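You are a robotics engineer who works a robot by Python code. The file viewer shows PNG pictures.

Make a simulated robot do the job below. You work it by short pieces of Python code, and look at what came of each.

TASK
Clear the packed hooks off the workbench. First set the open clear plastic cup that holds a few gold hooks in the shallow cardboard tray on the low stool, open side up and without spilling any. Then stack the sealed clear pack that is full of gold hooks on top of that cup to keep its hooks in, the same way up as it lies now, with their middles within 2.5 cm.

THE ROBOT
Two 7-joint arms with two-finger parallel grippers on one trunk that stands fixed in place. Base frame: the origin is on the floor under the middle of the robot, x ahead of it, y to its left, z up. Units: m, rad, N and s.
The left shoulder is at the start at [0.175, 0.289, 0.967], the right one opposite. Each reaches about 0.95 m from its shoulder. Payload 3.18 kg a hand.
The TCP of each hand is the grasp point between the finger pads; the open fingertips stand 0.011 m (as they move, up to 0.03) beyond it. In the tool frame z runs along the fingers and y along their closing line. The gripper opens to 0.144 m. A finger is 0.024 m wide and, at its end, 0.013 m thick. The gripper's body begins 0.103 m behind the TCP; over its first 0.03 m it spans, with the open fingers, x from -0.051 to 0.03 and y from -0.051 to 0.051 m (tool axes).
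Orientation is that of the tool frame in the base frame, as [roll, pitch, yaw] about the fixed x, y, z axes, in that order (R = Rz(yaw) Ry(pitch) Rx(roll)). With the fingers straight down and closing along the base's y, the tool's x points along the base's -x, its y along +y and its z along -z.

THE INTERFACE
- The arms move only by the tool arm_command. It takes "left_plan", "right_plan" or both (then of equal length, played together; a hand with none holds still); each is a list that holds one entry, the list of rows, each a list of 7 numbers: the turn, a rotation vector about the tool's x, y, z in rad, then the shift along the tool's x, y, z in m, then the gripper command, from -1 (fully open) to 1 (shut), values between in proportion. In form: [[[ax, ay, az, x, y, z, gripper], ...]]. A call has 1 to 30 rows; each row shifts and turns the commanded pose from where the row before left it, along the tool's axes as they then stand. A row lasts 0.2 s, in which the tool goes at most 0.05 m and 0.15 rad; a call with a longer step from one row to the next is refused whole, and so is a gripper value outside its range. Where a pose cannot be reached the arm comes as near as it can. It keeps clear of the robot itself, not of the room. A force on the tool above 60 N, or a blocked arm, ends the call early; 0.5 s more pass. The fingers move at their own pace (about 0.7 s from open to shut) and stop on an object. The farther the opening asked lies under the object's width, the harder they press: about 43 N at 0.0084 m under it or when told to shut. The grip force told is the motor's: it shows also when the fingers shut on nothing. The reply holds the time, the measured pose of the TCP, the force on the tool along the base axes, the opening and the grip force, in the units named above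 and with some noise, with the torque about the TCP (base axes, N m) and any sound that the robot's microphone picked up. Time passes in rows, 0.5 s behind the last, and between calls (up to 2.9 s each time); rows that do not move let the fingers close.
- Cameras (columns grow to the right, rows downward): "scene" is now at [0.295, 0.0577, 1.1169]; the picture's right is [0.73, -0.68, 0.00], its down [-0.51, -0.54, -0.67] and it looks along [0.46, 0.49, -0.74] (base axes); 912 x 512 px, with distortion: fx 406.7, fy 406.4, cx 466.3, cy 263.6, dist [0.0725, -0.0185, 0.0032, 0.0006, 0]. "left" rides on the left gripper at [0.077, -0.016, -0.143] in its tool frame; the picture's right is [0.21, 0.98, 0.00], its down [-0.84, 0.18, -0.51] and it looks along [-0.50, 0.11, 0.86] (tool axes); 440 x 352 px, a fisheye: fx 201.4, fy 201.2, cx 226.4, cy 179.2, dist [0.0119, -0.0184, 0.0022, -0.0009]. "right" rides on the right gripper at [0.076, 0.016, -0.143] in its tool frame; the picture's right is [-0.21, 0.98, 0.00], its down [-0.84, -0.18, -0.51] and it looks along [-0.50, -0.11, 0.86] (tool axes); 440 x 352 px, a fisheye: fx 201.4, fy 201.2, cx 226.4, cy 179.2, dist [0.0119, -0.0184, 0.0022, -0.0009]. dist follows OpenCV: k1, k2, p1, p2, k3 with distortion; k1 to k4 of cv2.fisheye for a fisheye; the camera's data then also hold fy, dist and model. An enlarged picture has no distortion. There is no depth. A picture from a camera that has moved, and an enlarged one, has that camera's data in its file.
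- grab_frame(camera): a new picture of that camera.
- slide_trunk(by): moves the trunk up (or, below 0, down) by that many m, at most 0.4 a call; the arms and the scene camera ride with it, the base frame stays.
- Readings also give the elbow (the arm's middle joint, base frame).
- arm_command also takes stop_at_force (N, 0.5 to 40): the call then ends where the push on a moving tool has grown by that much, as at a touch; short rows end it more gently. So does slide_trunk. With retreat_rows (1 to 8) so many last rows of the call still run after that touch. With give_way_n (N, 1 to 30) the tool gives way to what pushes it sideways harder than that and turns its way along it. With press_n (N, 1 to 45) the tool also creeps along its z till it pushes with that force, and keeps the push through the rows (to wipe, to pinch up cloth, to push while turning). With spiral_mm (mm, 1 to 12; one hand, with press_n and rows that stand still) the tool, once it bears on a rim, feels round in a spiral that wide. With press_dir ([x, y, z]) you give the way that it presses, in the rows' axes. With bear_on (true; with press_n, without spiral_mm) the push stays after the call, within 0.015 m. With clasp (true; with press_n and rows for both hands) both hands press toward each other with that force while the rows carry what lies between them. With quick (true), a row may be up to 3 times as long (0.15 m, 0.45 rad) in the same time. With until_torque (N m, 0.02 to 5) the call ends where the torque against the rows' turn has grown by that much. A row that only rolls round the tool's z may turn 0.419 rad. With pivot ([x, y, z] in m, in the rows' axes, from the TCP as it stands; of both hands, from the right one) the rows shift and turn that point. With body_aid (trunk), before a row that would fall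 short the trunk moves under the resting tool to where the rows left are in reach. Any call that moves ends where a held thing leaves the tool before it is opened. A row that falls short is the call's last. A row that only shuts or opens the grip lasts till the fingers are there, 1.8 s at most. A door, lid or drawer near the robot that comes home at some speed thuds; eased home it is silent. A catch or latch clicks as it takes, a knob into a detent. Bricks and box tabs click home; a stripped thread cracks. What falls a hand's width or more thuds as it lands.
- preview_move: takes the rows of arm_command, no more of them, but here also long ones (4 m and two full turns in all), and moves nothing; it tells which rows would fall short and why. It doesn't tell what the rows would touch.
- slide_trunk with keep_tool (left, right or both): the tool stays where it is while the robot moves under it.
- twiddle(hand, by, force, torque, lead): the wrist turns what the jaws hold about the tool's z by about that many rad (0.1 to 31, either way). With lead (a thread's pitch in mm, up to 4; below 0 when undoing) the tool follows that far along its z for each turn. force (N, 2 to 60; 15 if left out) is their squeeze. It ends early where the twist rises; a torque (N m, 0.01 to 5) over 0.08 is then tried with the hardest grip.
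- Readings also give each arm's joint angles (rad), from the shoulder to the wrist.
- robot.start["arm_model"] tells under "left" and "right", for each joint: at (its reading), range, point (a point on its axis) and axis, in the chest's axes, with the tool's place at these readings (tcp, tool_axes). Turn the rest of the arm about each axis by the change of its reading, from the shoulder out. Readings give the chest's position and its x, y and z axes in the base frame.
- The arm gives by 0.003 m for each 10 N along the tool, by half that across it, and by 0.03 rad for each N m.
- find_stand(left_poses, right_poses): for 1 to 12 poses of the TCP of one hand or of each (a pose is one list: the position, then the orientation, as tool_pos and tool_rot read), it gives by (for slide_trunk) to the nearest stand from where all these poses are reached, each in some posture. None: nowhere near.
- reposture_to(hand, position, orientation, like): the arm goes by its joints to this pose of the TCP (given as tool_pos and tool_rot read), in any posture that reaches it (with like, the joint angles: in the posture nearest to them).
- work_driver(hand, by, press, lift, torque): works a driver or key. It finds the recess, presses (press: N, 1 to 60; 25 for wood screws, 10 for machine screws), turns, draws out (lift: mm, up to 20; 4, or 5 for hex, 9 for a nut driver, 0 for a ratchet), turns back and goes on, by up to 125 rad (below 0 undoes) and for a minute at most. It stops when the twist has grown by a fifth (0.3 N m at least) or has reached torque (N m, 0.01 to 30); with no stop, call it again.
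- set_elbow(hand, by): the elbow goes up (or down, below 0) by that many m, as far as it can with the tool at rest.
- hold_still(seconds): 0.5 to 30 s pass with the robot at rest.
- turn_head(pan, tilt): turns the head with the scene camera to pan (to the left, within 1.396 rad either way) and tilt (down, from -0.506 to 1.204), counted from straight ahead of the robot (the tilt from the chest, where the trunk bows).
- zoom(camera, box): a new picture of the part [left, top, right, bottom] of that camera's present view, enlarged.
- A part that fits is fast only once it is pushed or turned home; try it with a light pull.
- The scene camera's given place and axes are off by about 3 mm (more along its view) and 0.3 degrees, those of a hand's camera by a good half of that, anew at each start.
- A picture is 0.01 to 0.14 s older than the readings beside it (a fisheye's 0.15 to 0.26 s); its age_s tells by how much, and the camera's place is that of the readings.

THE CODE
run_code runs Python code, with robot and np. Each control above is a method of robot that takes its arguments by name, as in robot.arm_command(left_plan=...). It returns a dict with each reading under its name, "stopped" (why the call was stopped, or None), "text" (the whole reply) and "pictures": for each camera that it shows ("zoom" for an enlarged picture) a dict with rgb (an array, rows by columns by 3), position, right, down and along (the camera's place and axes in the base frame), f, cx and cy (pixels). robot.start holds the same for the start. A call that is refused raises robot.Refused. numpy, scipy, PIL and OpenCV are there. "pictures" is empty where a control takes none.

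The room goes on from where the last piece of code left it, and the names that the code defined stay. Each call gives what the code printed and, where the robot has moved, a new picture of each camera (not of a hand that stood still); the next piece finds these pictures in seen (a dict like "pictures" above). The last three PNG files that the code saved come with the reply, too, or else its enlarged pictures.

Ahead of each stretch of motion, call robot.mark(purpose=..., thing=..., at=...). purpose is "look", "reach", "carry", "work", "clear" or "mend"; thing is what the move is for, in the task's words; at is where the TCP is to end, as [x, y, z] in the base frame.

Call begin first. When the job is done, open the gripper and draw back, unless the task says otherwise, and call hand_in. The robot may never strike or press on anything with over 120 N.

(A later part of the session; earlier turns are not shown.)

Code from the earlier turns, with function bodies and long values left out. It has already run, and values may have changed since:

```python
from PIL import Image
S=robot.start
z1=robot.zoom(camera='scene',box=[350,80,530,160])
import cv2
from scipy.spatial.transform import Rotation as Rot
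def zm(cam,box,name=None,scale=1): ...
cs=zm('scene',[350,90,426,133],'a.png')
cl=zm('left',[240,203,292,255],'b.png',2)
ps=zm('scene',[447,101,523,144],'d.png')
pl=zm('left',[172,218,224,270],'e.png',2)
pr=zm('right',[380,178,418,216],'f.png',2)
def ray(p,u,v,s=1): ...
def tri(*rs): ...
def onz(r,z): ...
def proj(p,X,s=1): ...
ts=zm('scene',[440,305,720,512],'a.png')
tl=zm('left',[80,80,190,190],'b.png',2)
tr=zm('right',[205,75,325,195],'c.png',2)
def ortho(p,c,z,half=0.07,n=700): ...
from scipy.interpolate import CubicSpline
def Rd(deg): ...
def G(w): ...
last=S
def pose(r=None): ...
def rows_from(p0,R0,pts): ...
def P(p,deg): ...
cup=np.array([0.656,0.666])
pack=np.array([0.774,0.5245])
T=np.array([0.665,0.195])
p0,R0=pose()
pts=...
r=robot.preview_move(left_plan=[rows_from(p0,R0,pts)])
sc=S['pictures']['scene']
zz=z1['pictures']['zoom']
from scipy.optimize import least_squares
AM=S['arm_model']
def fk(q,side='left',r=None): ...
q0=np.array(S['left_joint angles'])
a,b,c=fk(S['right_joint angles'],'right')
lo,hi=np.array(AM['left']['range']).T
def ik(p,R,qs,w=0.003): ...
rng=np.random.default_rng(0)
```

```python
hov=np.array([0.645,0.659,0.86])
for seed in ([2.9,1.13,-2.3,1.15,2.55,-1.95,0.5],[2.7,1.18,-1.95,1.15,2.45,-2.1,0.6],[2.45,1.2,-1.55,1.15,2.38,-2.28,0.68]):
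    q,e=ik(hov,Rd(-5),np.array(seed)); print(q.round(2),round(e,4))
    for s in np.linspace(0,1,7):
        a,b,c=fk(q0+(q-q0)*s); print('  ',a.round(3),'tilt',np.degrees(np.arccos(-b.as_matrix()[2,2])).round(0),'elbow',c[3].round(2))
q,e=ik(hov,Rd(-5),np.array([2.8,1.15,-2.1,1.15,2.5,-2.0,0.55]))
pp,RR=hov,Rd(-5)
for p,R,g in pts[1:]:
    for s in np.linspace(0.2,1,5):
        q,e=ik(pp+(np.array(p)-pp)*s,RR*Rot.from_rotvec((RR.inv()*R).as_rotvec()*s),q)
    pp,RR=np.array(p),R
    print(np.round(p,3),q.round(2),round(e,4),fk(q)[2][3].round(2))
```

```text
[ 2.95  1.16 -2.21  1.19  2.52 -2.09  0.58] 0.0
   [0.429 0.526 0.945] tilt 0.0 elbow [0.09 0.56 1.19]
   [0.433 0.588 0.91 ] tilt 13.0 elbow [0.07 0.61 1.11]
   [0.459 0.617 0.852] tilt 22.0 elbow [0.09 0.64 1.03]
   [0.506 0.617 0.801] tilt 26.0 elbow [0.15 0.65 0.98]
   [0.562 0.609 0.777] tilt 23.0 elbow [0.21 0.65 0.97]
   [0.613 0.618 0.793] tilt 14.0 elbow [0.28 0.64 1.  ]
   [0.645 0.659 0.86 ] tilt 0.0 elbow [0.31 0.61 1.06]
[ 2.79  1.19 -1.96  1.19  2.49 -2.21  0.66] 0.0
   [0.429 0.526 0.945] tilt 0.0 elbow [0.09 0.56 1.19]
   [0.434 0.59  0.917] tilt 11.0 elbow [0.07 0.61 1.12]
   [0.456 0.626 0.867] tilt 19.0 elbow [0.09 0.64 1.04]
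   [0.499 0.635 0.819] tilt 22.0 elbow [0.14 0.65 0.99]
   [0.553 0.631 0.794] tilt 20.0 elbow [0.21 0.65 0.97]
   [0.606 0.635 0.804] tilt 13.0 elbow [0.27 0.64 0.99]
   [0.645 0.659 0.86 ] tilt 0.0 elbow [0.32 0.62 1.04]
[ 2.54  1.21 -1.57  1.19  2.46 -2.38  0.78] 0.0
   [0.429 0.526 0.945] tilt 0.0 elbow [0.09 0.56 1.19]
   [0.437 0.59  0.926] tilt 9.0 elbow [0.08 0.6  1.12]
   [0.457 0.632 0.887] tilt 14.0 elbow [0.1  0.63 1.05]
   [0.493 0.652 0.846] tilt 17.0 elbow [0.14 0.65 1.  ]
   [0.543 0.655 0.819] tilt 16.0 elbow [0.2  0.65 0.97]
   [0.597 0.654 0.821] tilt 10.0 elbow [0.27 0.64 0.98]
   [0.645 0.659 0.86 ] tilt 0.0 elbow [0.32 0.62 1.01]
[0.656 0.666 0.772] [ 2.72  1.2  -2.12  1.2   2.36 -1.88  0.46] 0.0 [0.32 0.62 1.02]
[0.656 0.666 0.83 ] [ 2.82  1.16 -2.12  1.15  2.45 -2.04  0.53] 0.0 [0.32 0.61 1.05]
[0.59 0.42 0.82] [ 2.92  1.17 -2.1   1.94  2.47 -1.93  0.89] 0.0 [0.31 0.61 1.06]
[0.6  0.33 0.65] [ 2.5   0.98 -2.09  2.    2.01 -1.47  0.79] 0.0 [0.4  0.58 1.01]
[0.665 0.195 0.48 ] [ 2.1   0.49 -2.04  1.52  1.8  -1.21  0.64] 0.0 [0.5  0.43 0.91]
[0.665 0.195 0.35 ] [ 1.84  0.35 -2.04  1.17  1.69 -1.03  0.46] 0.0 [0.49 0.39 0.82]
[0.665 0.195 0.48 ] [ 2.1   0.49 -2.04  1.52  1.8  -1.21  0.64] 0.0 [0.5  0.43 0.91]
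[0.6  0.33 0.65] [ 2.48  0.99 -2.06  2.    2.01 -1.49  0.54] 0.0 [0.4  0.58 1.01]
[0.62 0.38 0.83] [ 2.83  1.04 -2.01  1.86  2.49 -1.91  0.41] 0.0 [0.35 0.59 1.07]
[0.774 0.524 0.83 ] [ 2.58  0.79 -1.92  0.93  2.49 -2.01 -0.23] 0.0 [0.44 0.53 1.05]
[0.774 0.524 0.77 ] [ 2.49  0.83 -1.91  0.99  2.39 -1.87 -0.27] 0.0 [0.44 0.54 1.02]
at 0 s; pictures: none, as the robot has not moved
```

```python
for hv in ([0.645,0.659,0.87],[0.65,0.662,0.89],[0.656,0.666,0.85]):
  hv=np.array(hv)
  for seed in ([2.45,1.2,-1.55,1.15,2.38,-2.28,0.68],[2.25,1.2,-1.2,1.15,2.38,-2.5,0.8],[2.1,1.2,-1.0,1.15,2.38,-2.6,0.9]):
    q,e=ik(hv,Rd(-5),np.array(seed))
    tr_=[fk(q0+(q-q0)*s) for s in np.linspace(0,1,9)]
    print(hv,q.round(2),round(e,4),'z',np.round([t[0][2] for t in tr_],3),'tilt',max(np.degrees(np.arccos(-t[1].as_matrix()[2,2])) for t in tr_).round(0))
print(robot.zoom(camera='scene',box=[0,0,460,200])['text'])
```

```text
[0.645 0.659 0.87 ] [ 2.56  1.2  -1.58  1.17  2.48 -2.41  0.8 ] 0.0 z [0.945 0.934 0.909 0.877 0.847 0.826 0.82  0.834 0.87 ] tilt 17.0
[0.645 0.659 0.87 ] [ 2.35  1.19 -1.26  1.17  2.5  -2.59  0.93] 0.0 z [0.945 0.939 0.92  0.894 0.868 0.848 0.839 0.845 0.87 ] tilt 14.0
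[0.645 0.659 0.87 ] [ 2.25  1.18 -1.1   1.17  2.53 -2.7   1.02] 0.0 z [0.945 0.941 0.925 0.903 0.878 0.858 0.848 0.851 0.87 ] tilt 12.0
[0.65  0.662 0.89 ] [ 2.61  1.16 -1.6   1.1   2.52 -2.47  0.81] 0.0 z [0.945 0.935 0.91  0.879 0.849 0.83  0.828 0.847 0.89 ] tilt 18.0
[0.65  0.662 0.89 ] [ 2.42  1.16 -1.31  1.1   2.54 -2.65  0.95] 0.0 z [0.945 0.94  0.921 0.895 0.87  0.851 0.845 0.857 0.89 ] tilt 15.0
[0.65  0.662 0.89 ] [ 2.34  1.14 -1.17  1.1   2.57 -2.76  1.04] 0.0 z [0.945 0.942 0.926 0.903 0.879 0.86  0.853 0.862 0.89 ] tilt 14.0
[0.656 0.666 0.85 ] [ 2.5   1.18 -1.56  1.12  2.42 -2.34  0.72] 0.0 z [0.945 0.934 0.908 0.874 0.842 0.817 0.808 0.817 0.85 ] tilt 17.0
[0.656 0.666 0.85 ] [ 2.28  1.17 -1.21  1.12  2.41 -2.52  0.84] 0.0 z [0.945 0.939 0.92  0.893 0.865 0.841 0.828 0.83  0.85 ] tilt 13.0
[0.656 0.666 0.85 ] [ 2.17  1.15 -1.02  1.12  2.42 -2.64  0.93] 0.0 z [0.945 0.941 0.926 0.903 0.877 0.854 0.839 0.837 0.85 ] tilt 12.0
2.10 times; it has an f, cx and cy of its own
at 0 s; pictures: 017_zoom.png
```

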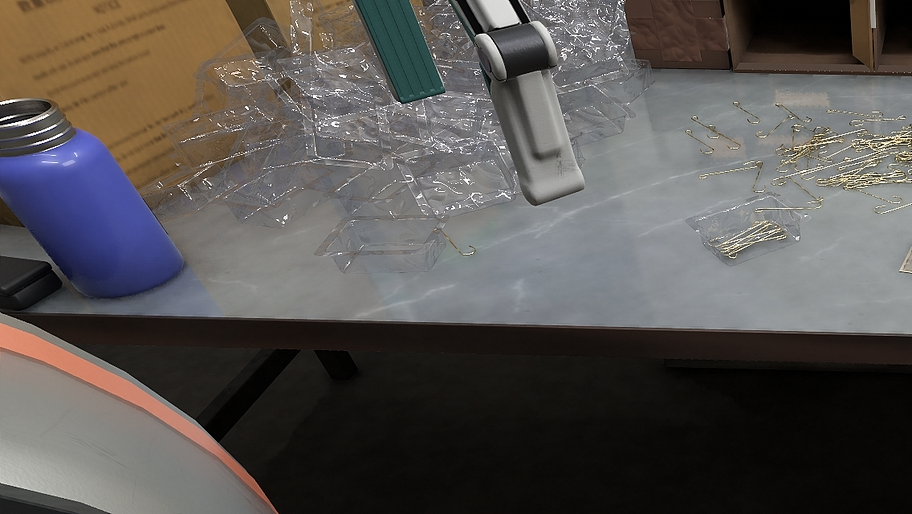

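```python
hv=np.array([0.654,0.665,0.85])
q,e=ik(hv,Rd(-5),np.array([2.2,1.2,-1.12,1.15,2.38,-2.55,0.85]));print(q.round(2),e)
robot.mark(purpose='reach',thing='open clear plastic cup with a few gold hooks',at=[0.656,0.666,0.772])
last=robot.reposture_to(hand='left',position=hv.tolist(),orientation=Rd(-5).as_euler('xyz').tolist(),like=q.tolist())
print(last['text'])
```

```text
[ 2.23  1.17 -1.13  1.14  2.42 -2.57  0.88] 6.6675272705327856e-06
clock: 3.4
left_tool_pos: [0.654, 0.6651, 0.8501]
left_tool_rot: [3.137, -0.002, 3.054]
left_ft_force: [0.5, -0.3, -0.7]
left_ft_torque: [0.02, 0.01, 0.0]
left_width: 0.1439
left_gripper_force: 0.0
left_joint angles: [2.246, 1.175, -1.154, 1.145, 2.417, -2.562, 0.88]
left_elbow: [0.3419, 0.6134, 0.981]
right_tool_pos: [0.489, 0.0757, 0.9444]
right_tool_rot: [3.141, 0.0, 3.141]
right_ft_force: [-0.5, -0.1, -0.3]
right_ft_torque: [0.02, -0.03, -0.02]
right_width: 0.1437
right_gripper_force: 0.0
right_joint angles: [2.78, 0.007, -1.475, 1.602, -1.693, 2.011, -2.166]
right_elbow: [0.4853, -0.2591, 1.1562]
trunk travel left (down, up): [-0.06, 0.31]
chest position: [0.1601, 0.0009, 0.9783]
chest axes: [[0.7845, -0.0001, -0.6201], [0.0001, 1.0, 0.0], [0.6201, -0.0001, 0.7845]]
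head pan, tilt: [0.822, 0.84]
at 3 s; pictures: scene, left
```

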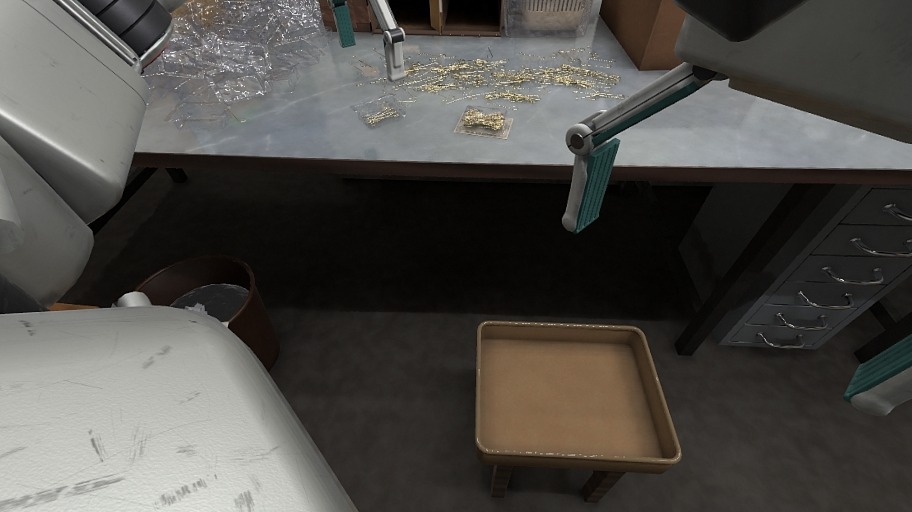

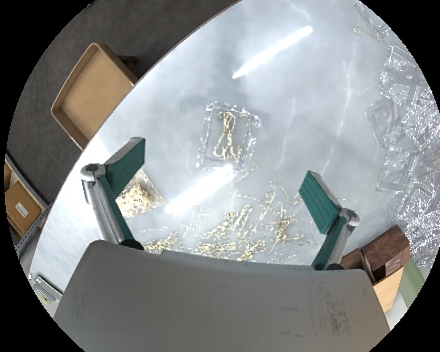

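```python
cl2=zm('left',[180,88,280,188],'a.png',2)
Image.fromarray(np.hstack([ortho(cl2,(0.655,0.665),0.762),ortho(cl2,(0.655,0.665),0.7395)])).save('b.png')
pl2=zm('left',[100,160,175,230],'c.png',2)
p0,R0=pose()
print(robot.preview_move(left_plan=[rows_from(p0,R0,pts[1:])])['text'])
```

```text
every row is in reach
at 3 s; pictures: scene, a.png, b.png, c.png
```

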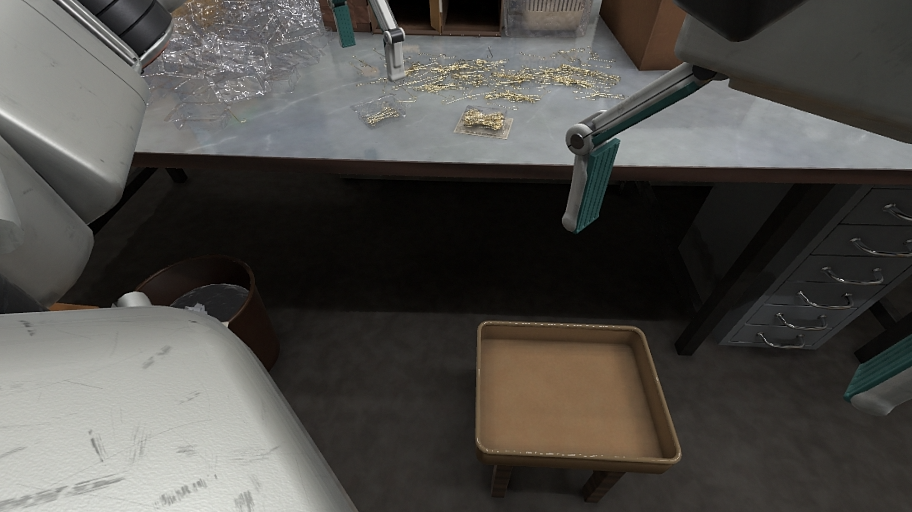

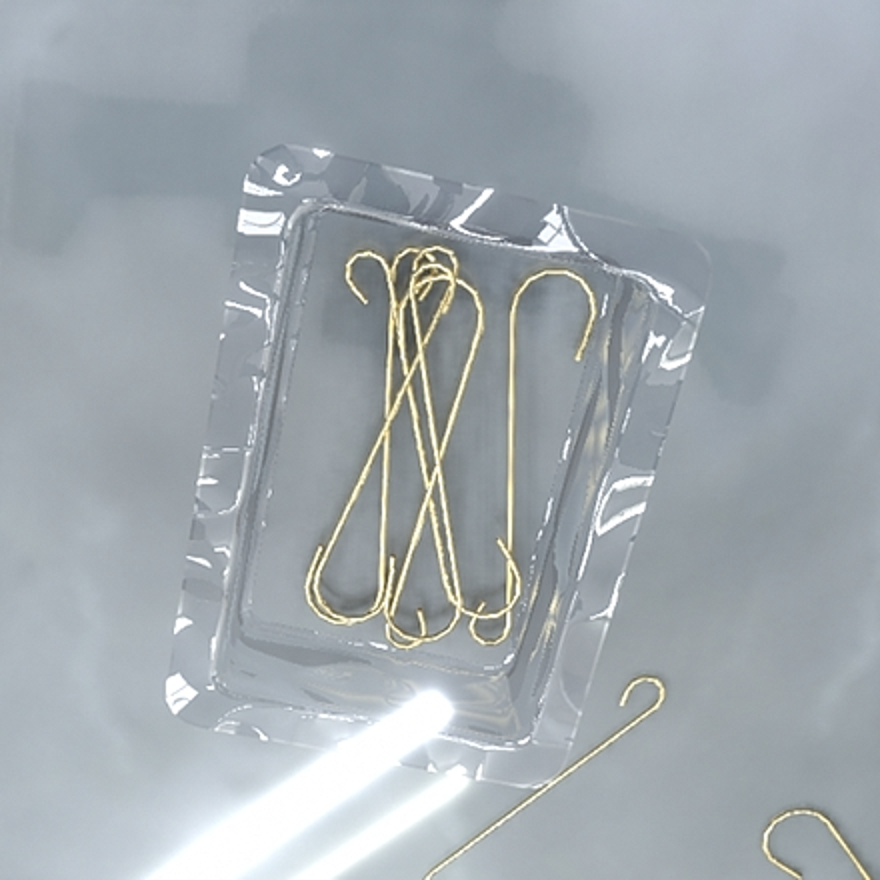

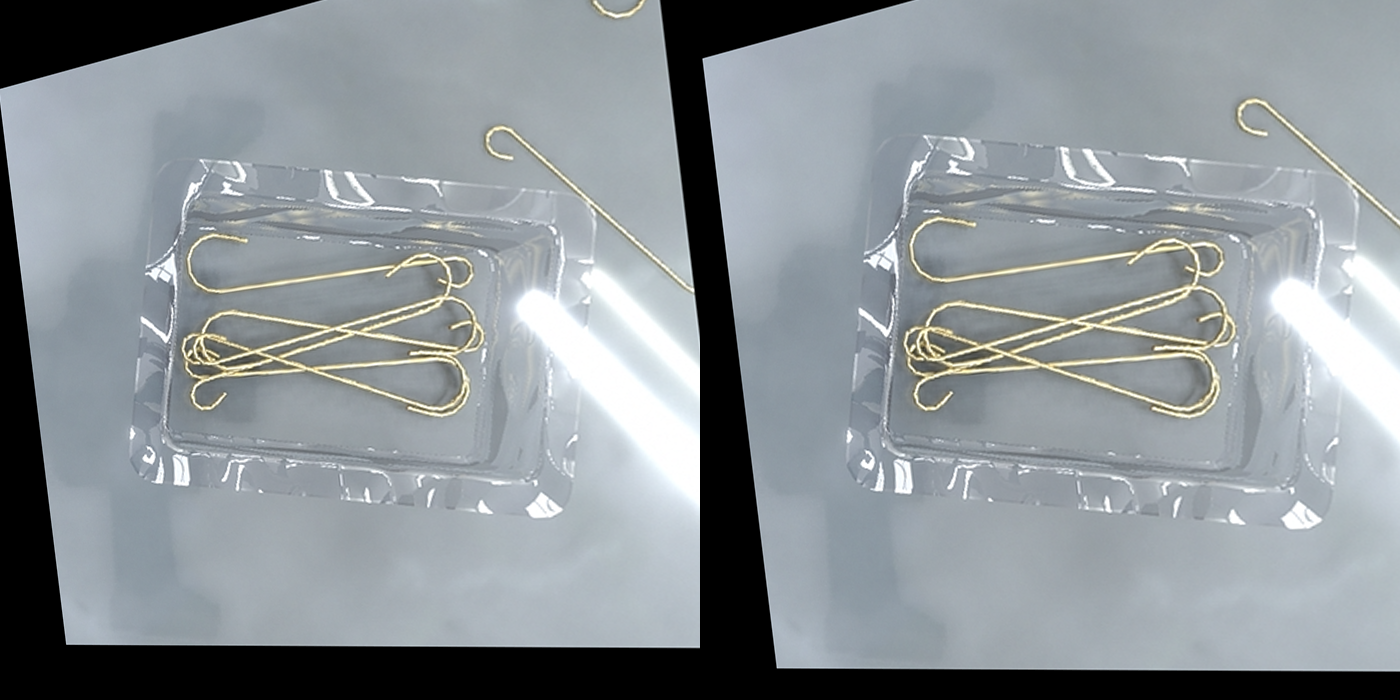

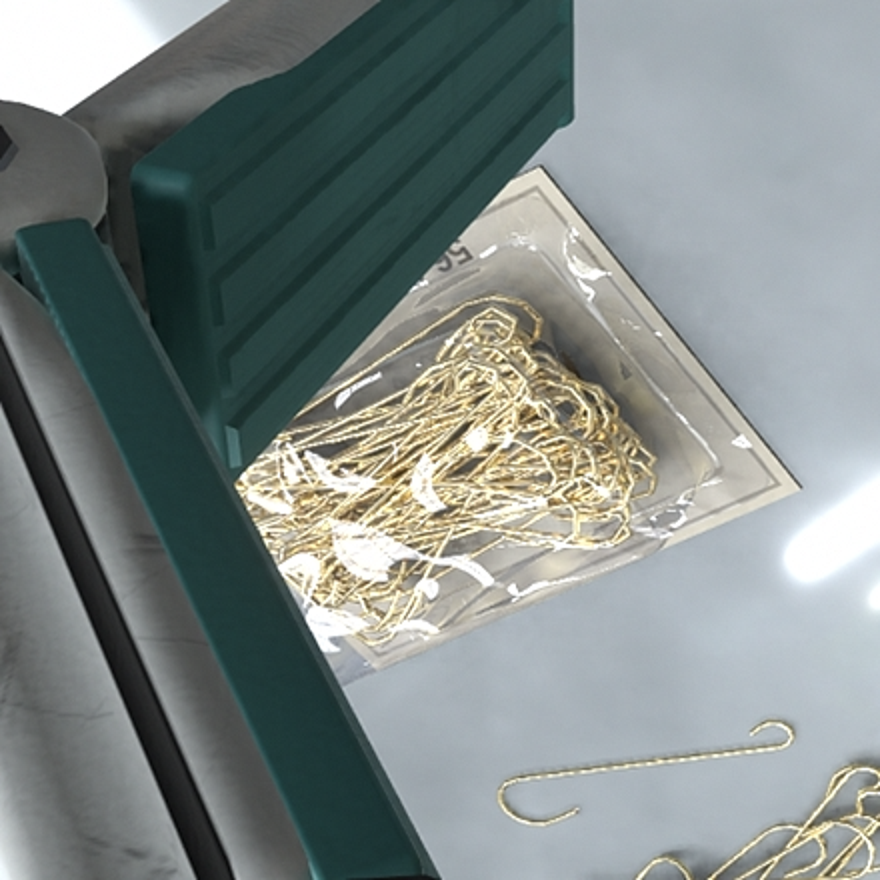

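```python
print('card NL',tri(ray(pl,638,256,2),ray(pl2,539,166,2)),tri(ray(ps,83,374),ray(pl2,539,166,2)))
print('card FL',tri(ray(pl,794,518,2),ray(pl2,801,489,2)),tri(ray(ps,198,142),ray(pl2,801,489,2)))
print('hook',tri(ray(cl,546,545,2),ray(cl2,622,705,2)),tri(ray(cs,457,157),ray(cl2,622,705,2)))
print('inner right',tri(ray(cl,162,560,2),ray(cl2,217,692,2)),tri(ray(cs,675,197),ray(cl2,217,692,2)))
print('inner far',tri(ray(cl,465,624,2),ray(cl2,530,744,2)))
print('flange left',tri(ray(cl,720,260,2),ray(cl2,707,250,2)))
Image.fromarray(np.hstack([ortho(cl2,(0.657,0.667),0.7605,0.06,600),ortho(cl,(0.657,0.667),0.7605,0.06,600),ortho(cs,(0.657,0.667),0.7605,0.06,600)])).save('b.png')
```

```text
card NL (array([0.7214, 0.5451, 0.7368]), [0.0003, 0.0003]) (array([0.7198, 0.5462, 0.7398]), [0.0003, 0.0003])
card FL (array([0.7807, 0.5834, 0.7363]), [0.0003, 0.0003]) (array([0.7777, 0.5844, 0.74  ]), [0.0003, 0.0003])
hook (array([0.7012, 0.7098, 0.7336]), [0.0002, 0.0002]) (array([0.6974, 0.7084, 0.7402]), [0.0007, 0.0007])
inner right (array([0.6954, 0.6397, 0.756 ]), [0.0007, 0.0007]) (array([0.6919, 0.6399, 0.7614]), [0.0012, 0.0012])
inner far (array([0.7001, 0.6914, 0.7544]), [0.0001, 0.0001])
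flange left (array([0.6188, 0.7032, 0.7552]), [0.0002, 0.0002])
at 3 s; pictures: b.png
```

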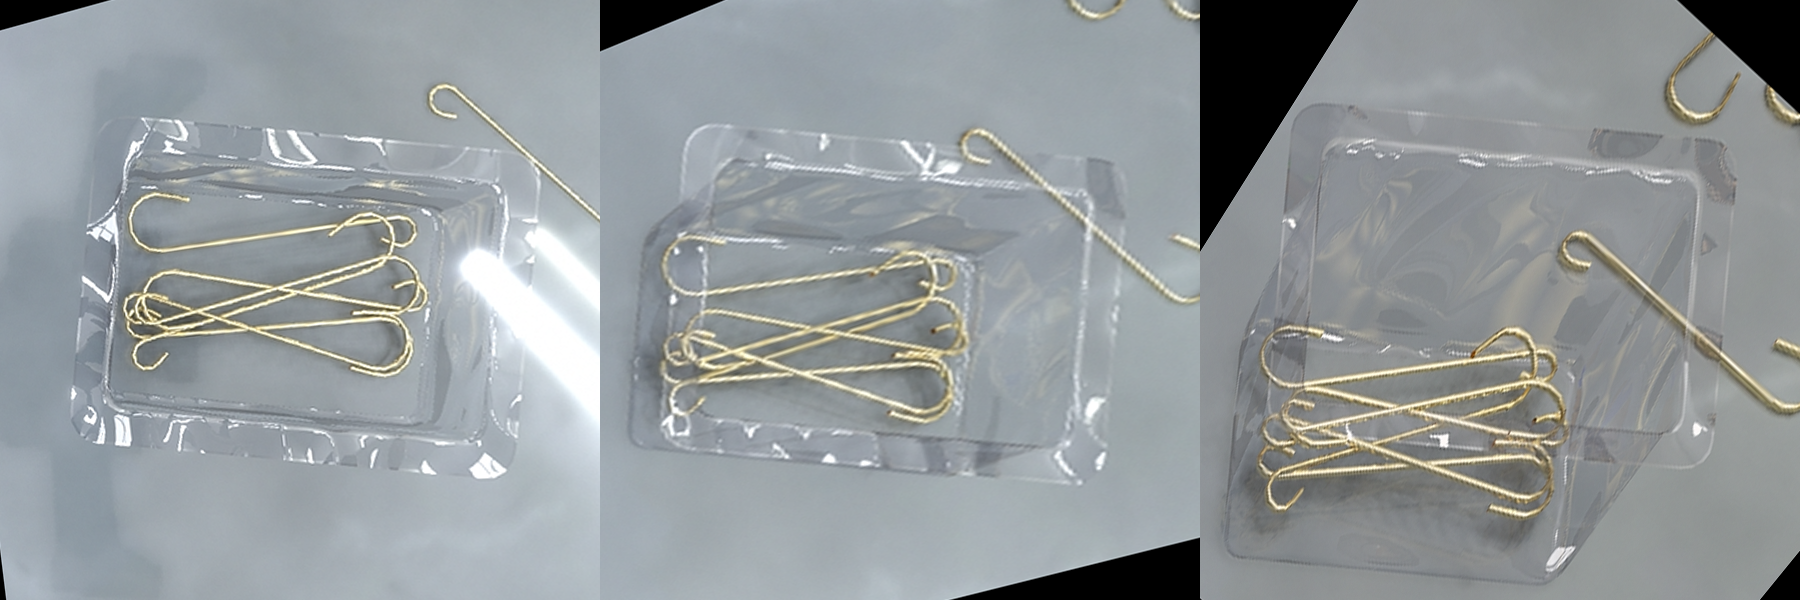

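```python
def brief(r):
    print({k:r[k] for k in ['stopped','clock','left_tool_pos','left_tool_rot','left_ft_force','left_ft_torque','left_width','left_gripper_force','left_joint angles','left_elbow']})
    ex=[l for l in r['text'].splitlines() if not l.startswith(('left_','right_','clock','trunk','chest','head'))]
    if ex: print(ex)
def ease(n): 
    s=np.arange(1,n+1)/n; return s*s*(3-2*s)
def line(p1,R1,n,w0,w1):
    p0,R0=pose(); rv=(R0.inv()*R1).as_rotvec()
    return rows_from(p0,R0,[(p0+(np.array(p1)-p0)*s,R0*Rot.from_rotvec(rv*s),G(w0+(w1-w0)*min(1,(i+1)/max(1,n-1)))) for i,s in enumerate(ease(n))])
gp=[0.6575,0.667,0.775]
robot.mark(purpose='reach',thing='open clear plastic cup with a few gold hooks',at=gp)
last=robot.arm_command(left_plan=[line(gp,Rd(-5.3),6,0.144,0.082)]); brief(last)
a=zm('scene',[330,60,440,140],'a.png'); b=zm('left',[150,100,300,250],'b.png',2)
```

```text
{'stopped': None, 'clock': 5.0, 'left_tool_pos': [0.6566, 0.6679, 0.7752], 'left_tool_rot': [-3.137, 0.005, 3.052], 'left_ft_force': [-0.2, 0.2, -0.2], 'left_ft_torque': [-0.03, 0.0, -0.02], 'left_width': 0.0818, 'left_gripper_force': 0.1, 'left_joint angles': [2.032, 1.203, -1.073, 1.189, 2.222, -2.293, 0.691], 'left_elbow': [0.3291, 0.6198, 0.9493]}
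["left joints allow a turn about the tool's z of: [4.014, -2.443]"]
at 5 s; pictures: scene, left, a.png, b.png
```

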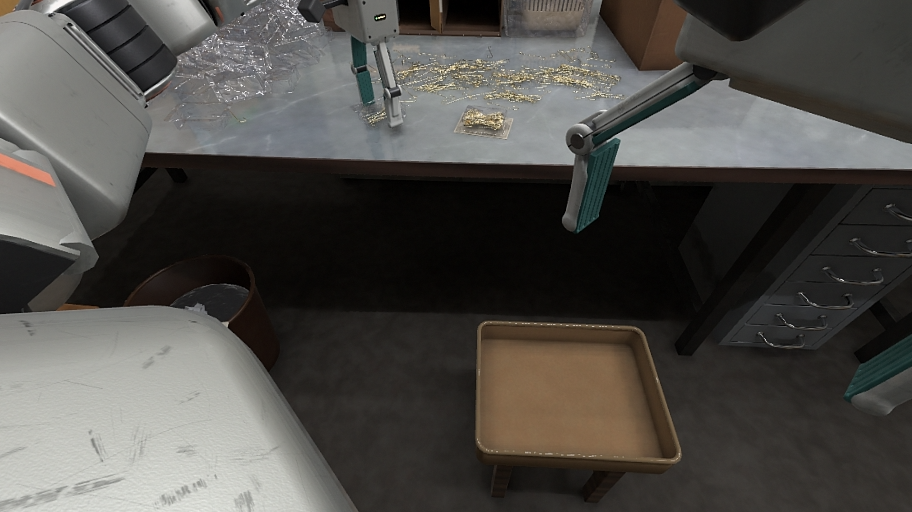

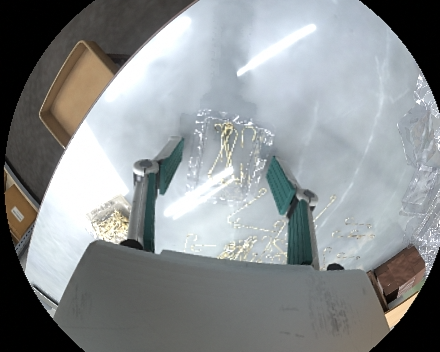

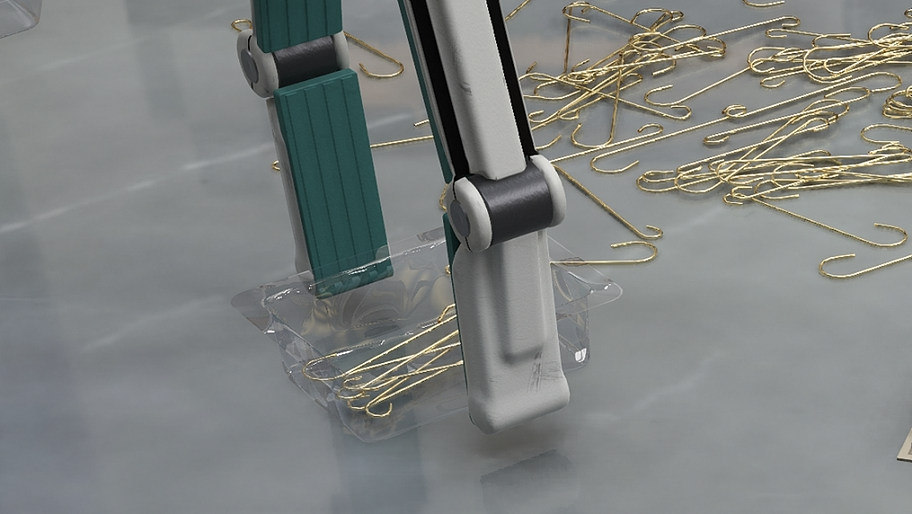

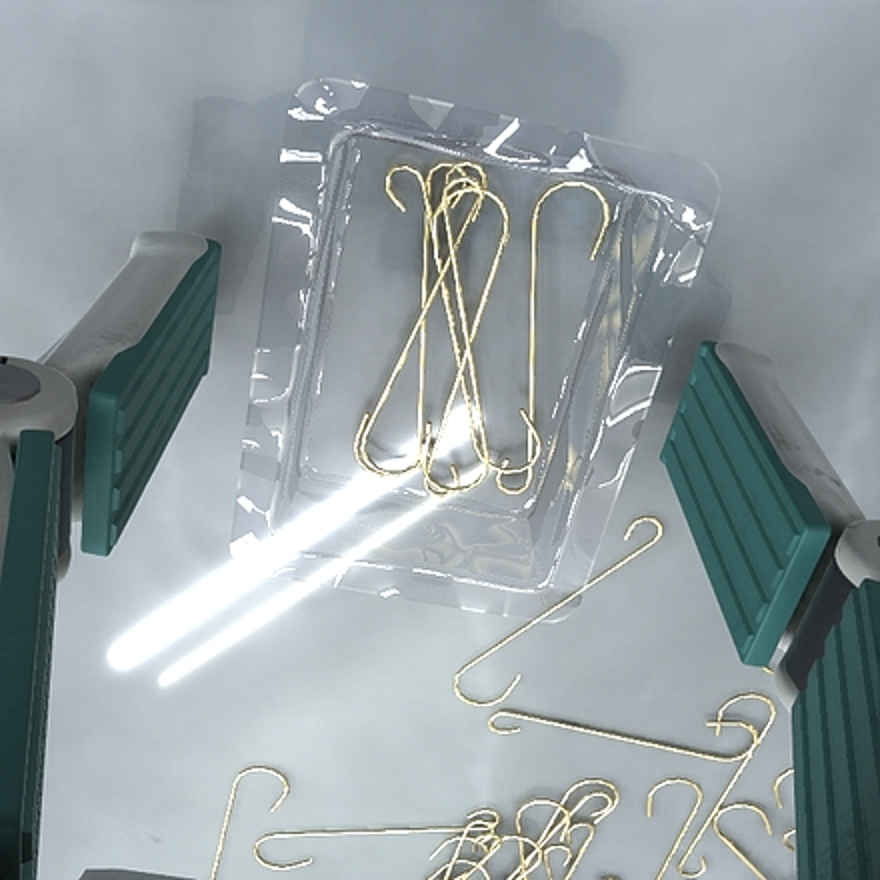

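```python
p0,R0=pose()
def tool(X,r=None):
    p0,R0=pose(r); return R0.inv().apply(np.array(X)-p0).round(4)
for n,X in [('tip a',tri(ray(a,319,299),ray(b,701,342,2))),('tip b',tri(ray(a,393,275),ray(b,660,456,2))),('hook',tri(ray(cs,457,157),ray(b,626,538,2))),('hook LL',tri(ray(cl2,622,705,2),ray(b,626,538,2))),('flange',tri(ray(a,233,299),ray(b,713,170,2)))]:
    print(n,X,tool(X[0]))
for z in (0.759,0.761):
    print(z,[tool(onz(ray(b,*q,2),z)) for q in [(273,220),(247,410),(697,270),(640,450),(440,97),(430,602)]])
print([tool(onz(ray(b,*q,2),0.749)) for q in [(221,243),(209,368),(701,342),(660,456)]])
```

```text
tip a (array([0.6468, 0.709 , 0.7489]), [0.0009, 0.0009]) [0.0136 0.0402 0.026 ]
tip b (array([0.67  , 0.707 , 0.7487]), [0.0005, 0.0005]) [-0.0097  0.0403  0.0264]
hook (array([0.6948, 0.7066, 0.7409]), [0.0007, 0.0007]) [-0.0344  0.0421  0.0343]
hook LL (array([0.7082, 0.7127, 0.7193]), [0.0, 0.0]) [-0.0471  0.0495  0.0559]
flange (array([0.6154, 0.6999, 0.763 ]), [0.0002, 0.0002]) [0.044  0.0282 0.0119]
0.759 [array([ 0.022 , -0.0326,  0.0162]), array([-0.0108, -0.0328,  0.0164]), array([0.0279, 0.0321, 0.0159]), array([-0.0045,  0.033 ,  0.0161]), array([ 0.0447, -0.0118,  0.016 ]), array([-0.0436,  0.0047,  0.0164])]
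0.761 [array([ 0.0228, -0.0324,  0.0142]), array([-0.0097, -0.0326,  0.0144]), array([0.0284, 0.0315, 0.0139]), array([-0.0036,  0.0323,  0.0141]), array([ 0.0451, -0.0118,  0.014 ]), array([-0.042 ,  0.0044,  0.0144])]
[array([ 0.0132, -0.0413,  0.0263]), array([-0.0095, -0.0411,  0.0264]), array([0.0128, 0.0401, 0.026 ]), array([-0.0101,  0.0401,  0.0261])]
at 5 s; pictures: none, as the robot has not moved
```

```python
Z=[0.0]*6
last=robot.arm_command(left_plan=[[Z+[G(0.072)],Z+[G(0.066)],Z+[G(0.062)]]]); brief(last)
a=zm('scene',[330,60,440,140],'a.png'); b=zm('left',[150,100,300,250],'b.png',2)
```

```text
{'stopped': None, 'clock': 6.6, 'left_tool_pos': [0.6565, 0.6678, 0.7757], 'left_tool_rot': [-3.139, 0.005, 3.052], 'left_ft_force': [0.2, 0.4, 0.1], 'left_ft_torque': [0.01, 0.0, 0.0], 'left_width': 0.0632, 'left_gripper_force': 3.2, 'left_joint angles': [2.032, 1.204, -1.073, 1.189, 2.222, -2.293, 0.691], 'left_elbow': [0.3291, 0.6198, 0.9493]}
["left joints allow a turn about the tool's z of: [4.014, -2.443]"]
at 7 s; pictures: scene, left, a.png, b.png
```

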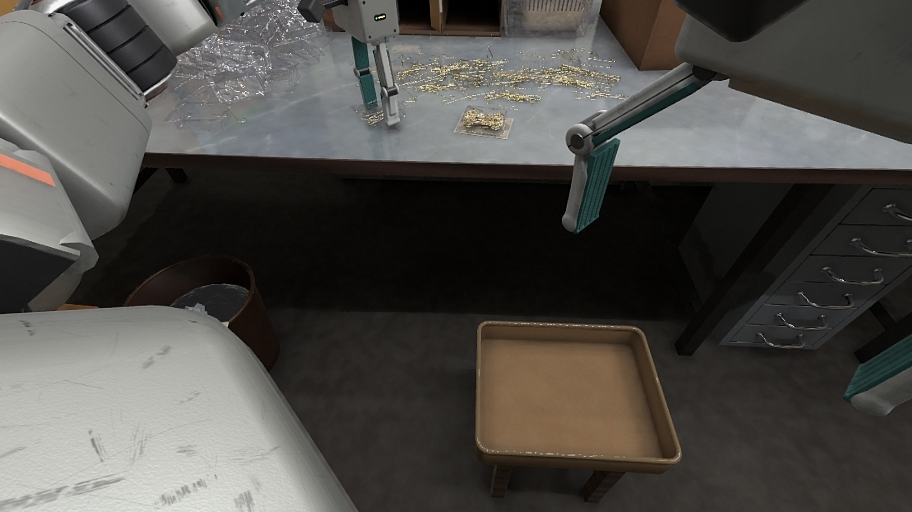

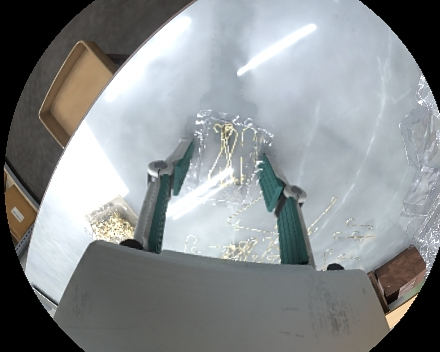

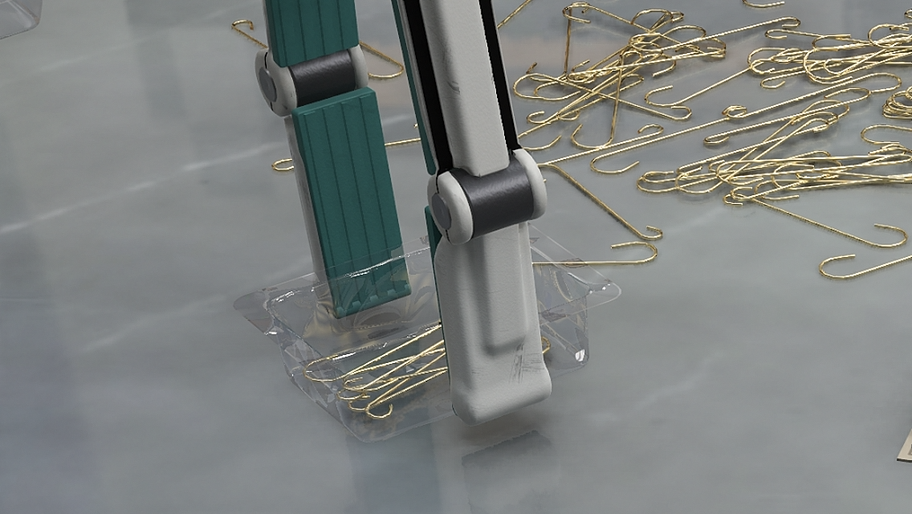

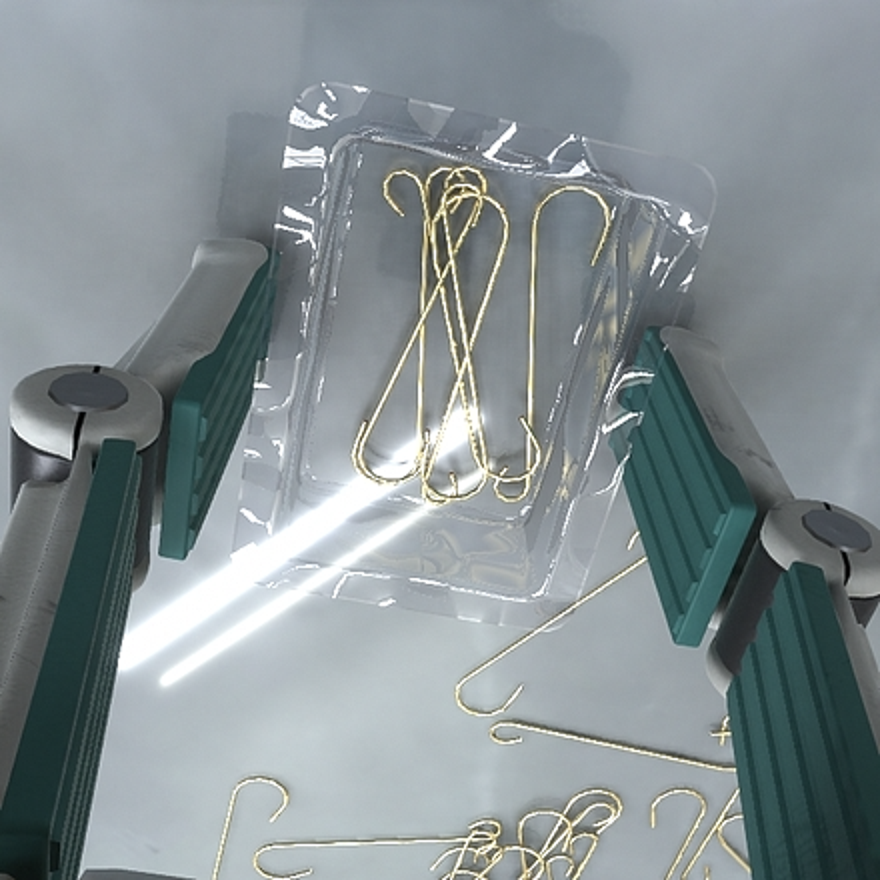

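```python
def spline(way,deg1,n,wf,rot_span=(0.1,0.9),ramp=0.25):
    p0,R0=pose(); W=np.vstack([p0,way]); d=np.r_[0,np.cumsum(np.linalg.norm(np.diff(W,axis=0),axis=1))]; d/=d[-1]
    csp=CubicSpline(d,W,bc_type='natural')
    t=np.linspace(0,1,1001); v=np.minimum(1,np.minimum(t,1-t)/ramp); v=v*v*(3-2*v)*0.5+v*0.5; s=np.cumsum(v); s=(s-s[0])/(s[-1]-s[0])
    ss=np.interp(np.arange(1,n+1)/n,t,s); rv=(R0.inv()*Rd(deg1)).as_rotvec(); out=[]
    for u in ss:
        k=np.clip((u-rot_span[0])/(rot_span[1]-rot_span[0]),0,1); k=k*k*(3-2*k)
        out.append((csp(u),R0*Rot.from_rotvec(rv*k),G(wf(u) if callable(wf) else wf)))
    rows=rows_from(p0,R0,out); A=np.array(rows)
    print('max step',np.linalg.norm(A[:,3:6],axis=1).max().round(4),np.linalg.norm(A[:,:3],axis=1).max().round(3))
    return rows,out
z_grasp=pose()[0][2]
robot.mark(purpose='carry',thing='open clear plastic cup with a few gold hooks',at=[0.665,0.195,0.365])
last=robot.arm_command(left_plan=[line([0.655,0.661,0.812],Rd(-5.3),4,0.062,0.062)]); brief(last)
a=zm('scene',[330,50,440,140],'a.png'); b=zm('left',[150,100,300,250],'b.png',2)
rows,out=spline([[0.645,0.61,0.838],[0.63,0.51,0.84],[0.617,0.39,0.795],[0.625,0.285,0.67],[0.655,0.212,0.50],[0.665,0.195,0.41]],-45,24,0.062)
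print(np.array([o[0] for o in out]).round(3))
print(robot.preview_move(left_plan=[rows+[[0,0,0,0,0,0.06,G(0.062)]]])['text'])
```

```text
{'stopped': None, 'clock': 8.3, 'left_tool_pos': [0.6578, 0.6599, 0.8109], 'left_tool_rot': [-3.139, -0.006, 3.043], 'left_ft_force': [-0.3, 0.2, -0.4], 'left_ft_torque': [-0.03, 0.0, 0.0], 'left_width': 0.0629, 'left_gripper_force': 3.6, 'left_joint angles': [2.129, 1.187, -1.103, 1.18, 2.321, -2.433, 0.792], 'left_elbow': [0.34, 0.6178, 0.9645]}
["left joints allow a turn about the tool's z of: [4.014, -2.269]"]
max step 0.042 0.071
[[0.657 0.658 0.812]
 [0.655 0.651 0.817]
 [0.652 0.637 0.825]
 [0.646 0.616 0.836]
 [0.64  0.586 0.844]
 [0.635 0.548 0.845]
 [0.63  0.506 0.839]
 [0.624 0.466 0.83 ]
 [0.62  0.428 0.816]
 [0.617 0.393 0.797]
 [0.616 0.361 0.772]
 [0.617 0.334 0.742]
 [0.62  0.309 0.709]
 [0.624 0.287 0.674]
 [0.63  0.267 0.638]
 [0.637 0.249 0.602]
 [0.644 0.233 0.565]
 [0.651 0.22  0.528]
 [0.656 0.21  0.491]
 [0.66  0.203 0.46 ]
 [0.662 0.199 0.436]
 [0.664 0.197 0.42 ]
 [0.665 0.195 0.412]
 [0.665 0.195 0.41 ]]
every row is in reach
at 8 s; pictures: scene, left, a.png, b.png
```

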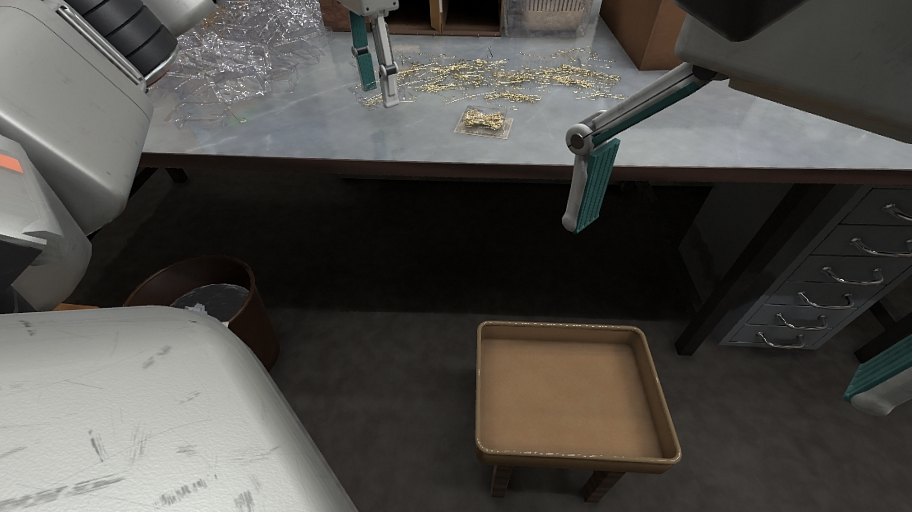

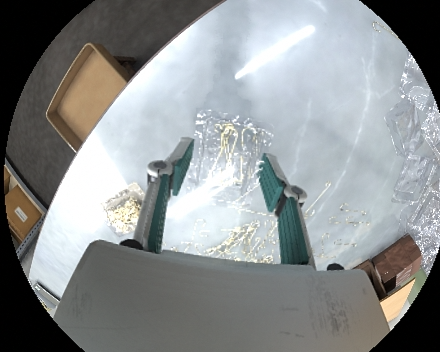

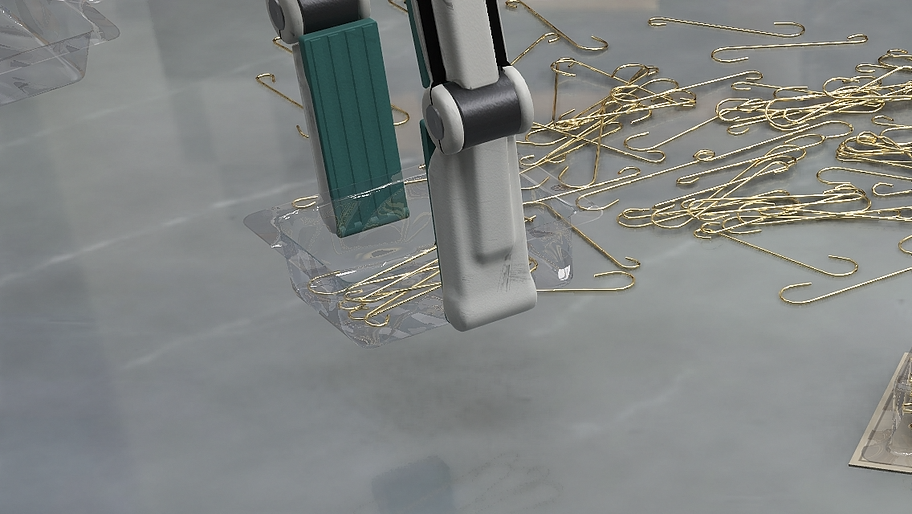

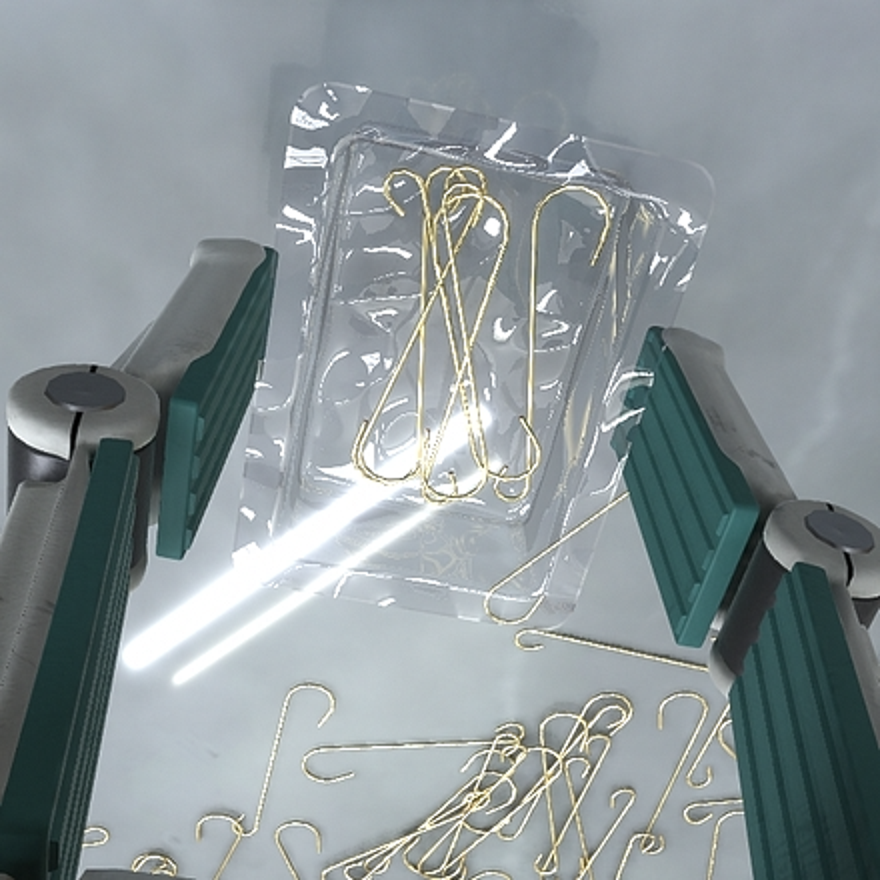

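```python
last=robot.arm_command(left_plan=[rows]); brief(last)
a=zm('scene',[440,305,720,512],'a.png'); b=zm('left',[60,0,400,260],'b.png',2); c=zm('right',[205,75,325,195],'c.png',2)
```

```text
{'stopped': None, 'clock': 13.5, 'left_tool_pos': [0.6667, 0.1961, 0.4097], 'left_tool_rot': [3.14, 0.004, 2.359], 'left_ft_force': [0.2, 0.5, 0.3], 'left_ft_torque': [-0.04, 0.03, 0.01], 'left_width': 0.0629, 'left_gripper_force': 4.0, 'left_joint angles': [1.461, 0.454, -1.208, 1.356, 1.412, -1.677, 0.557], 'left_elbow': [0.4267, 0.4235, 0.7357]}
["left joints allow a turn about the tool's z of: [3.491, -2.443]"]
at 14 s; pictures: scene, left, a.png, b.png, c.png
```

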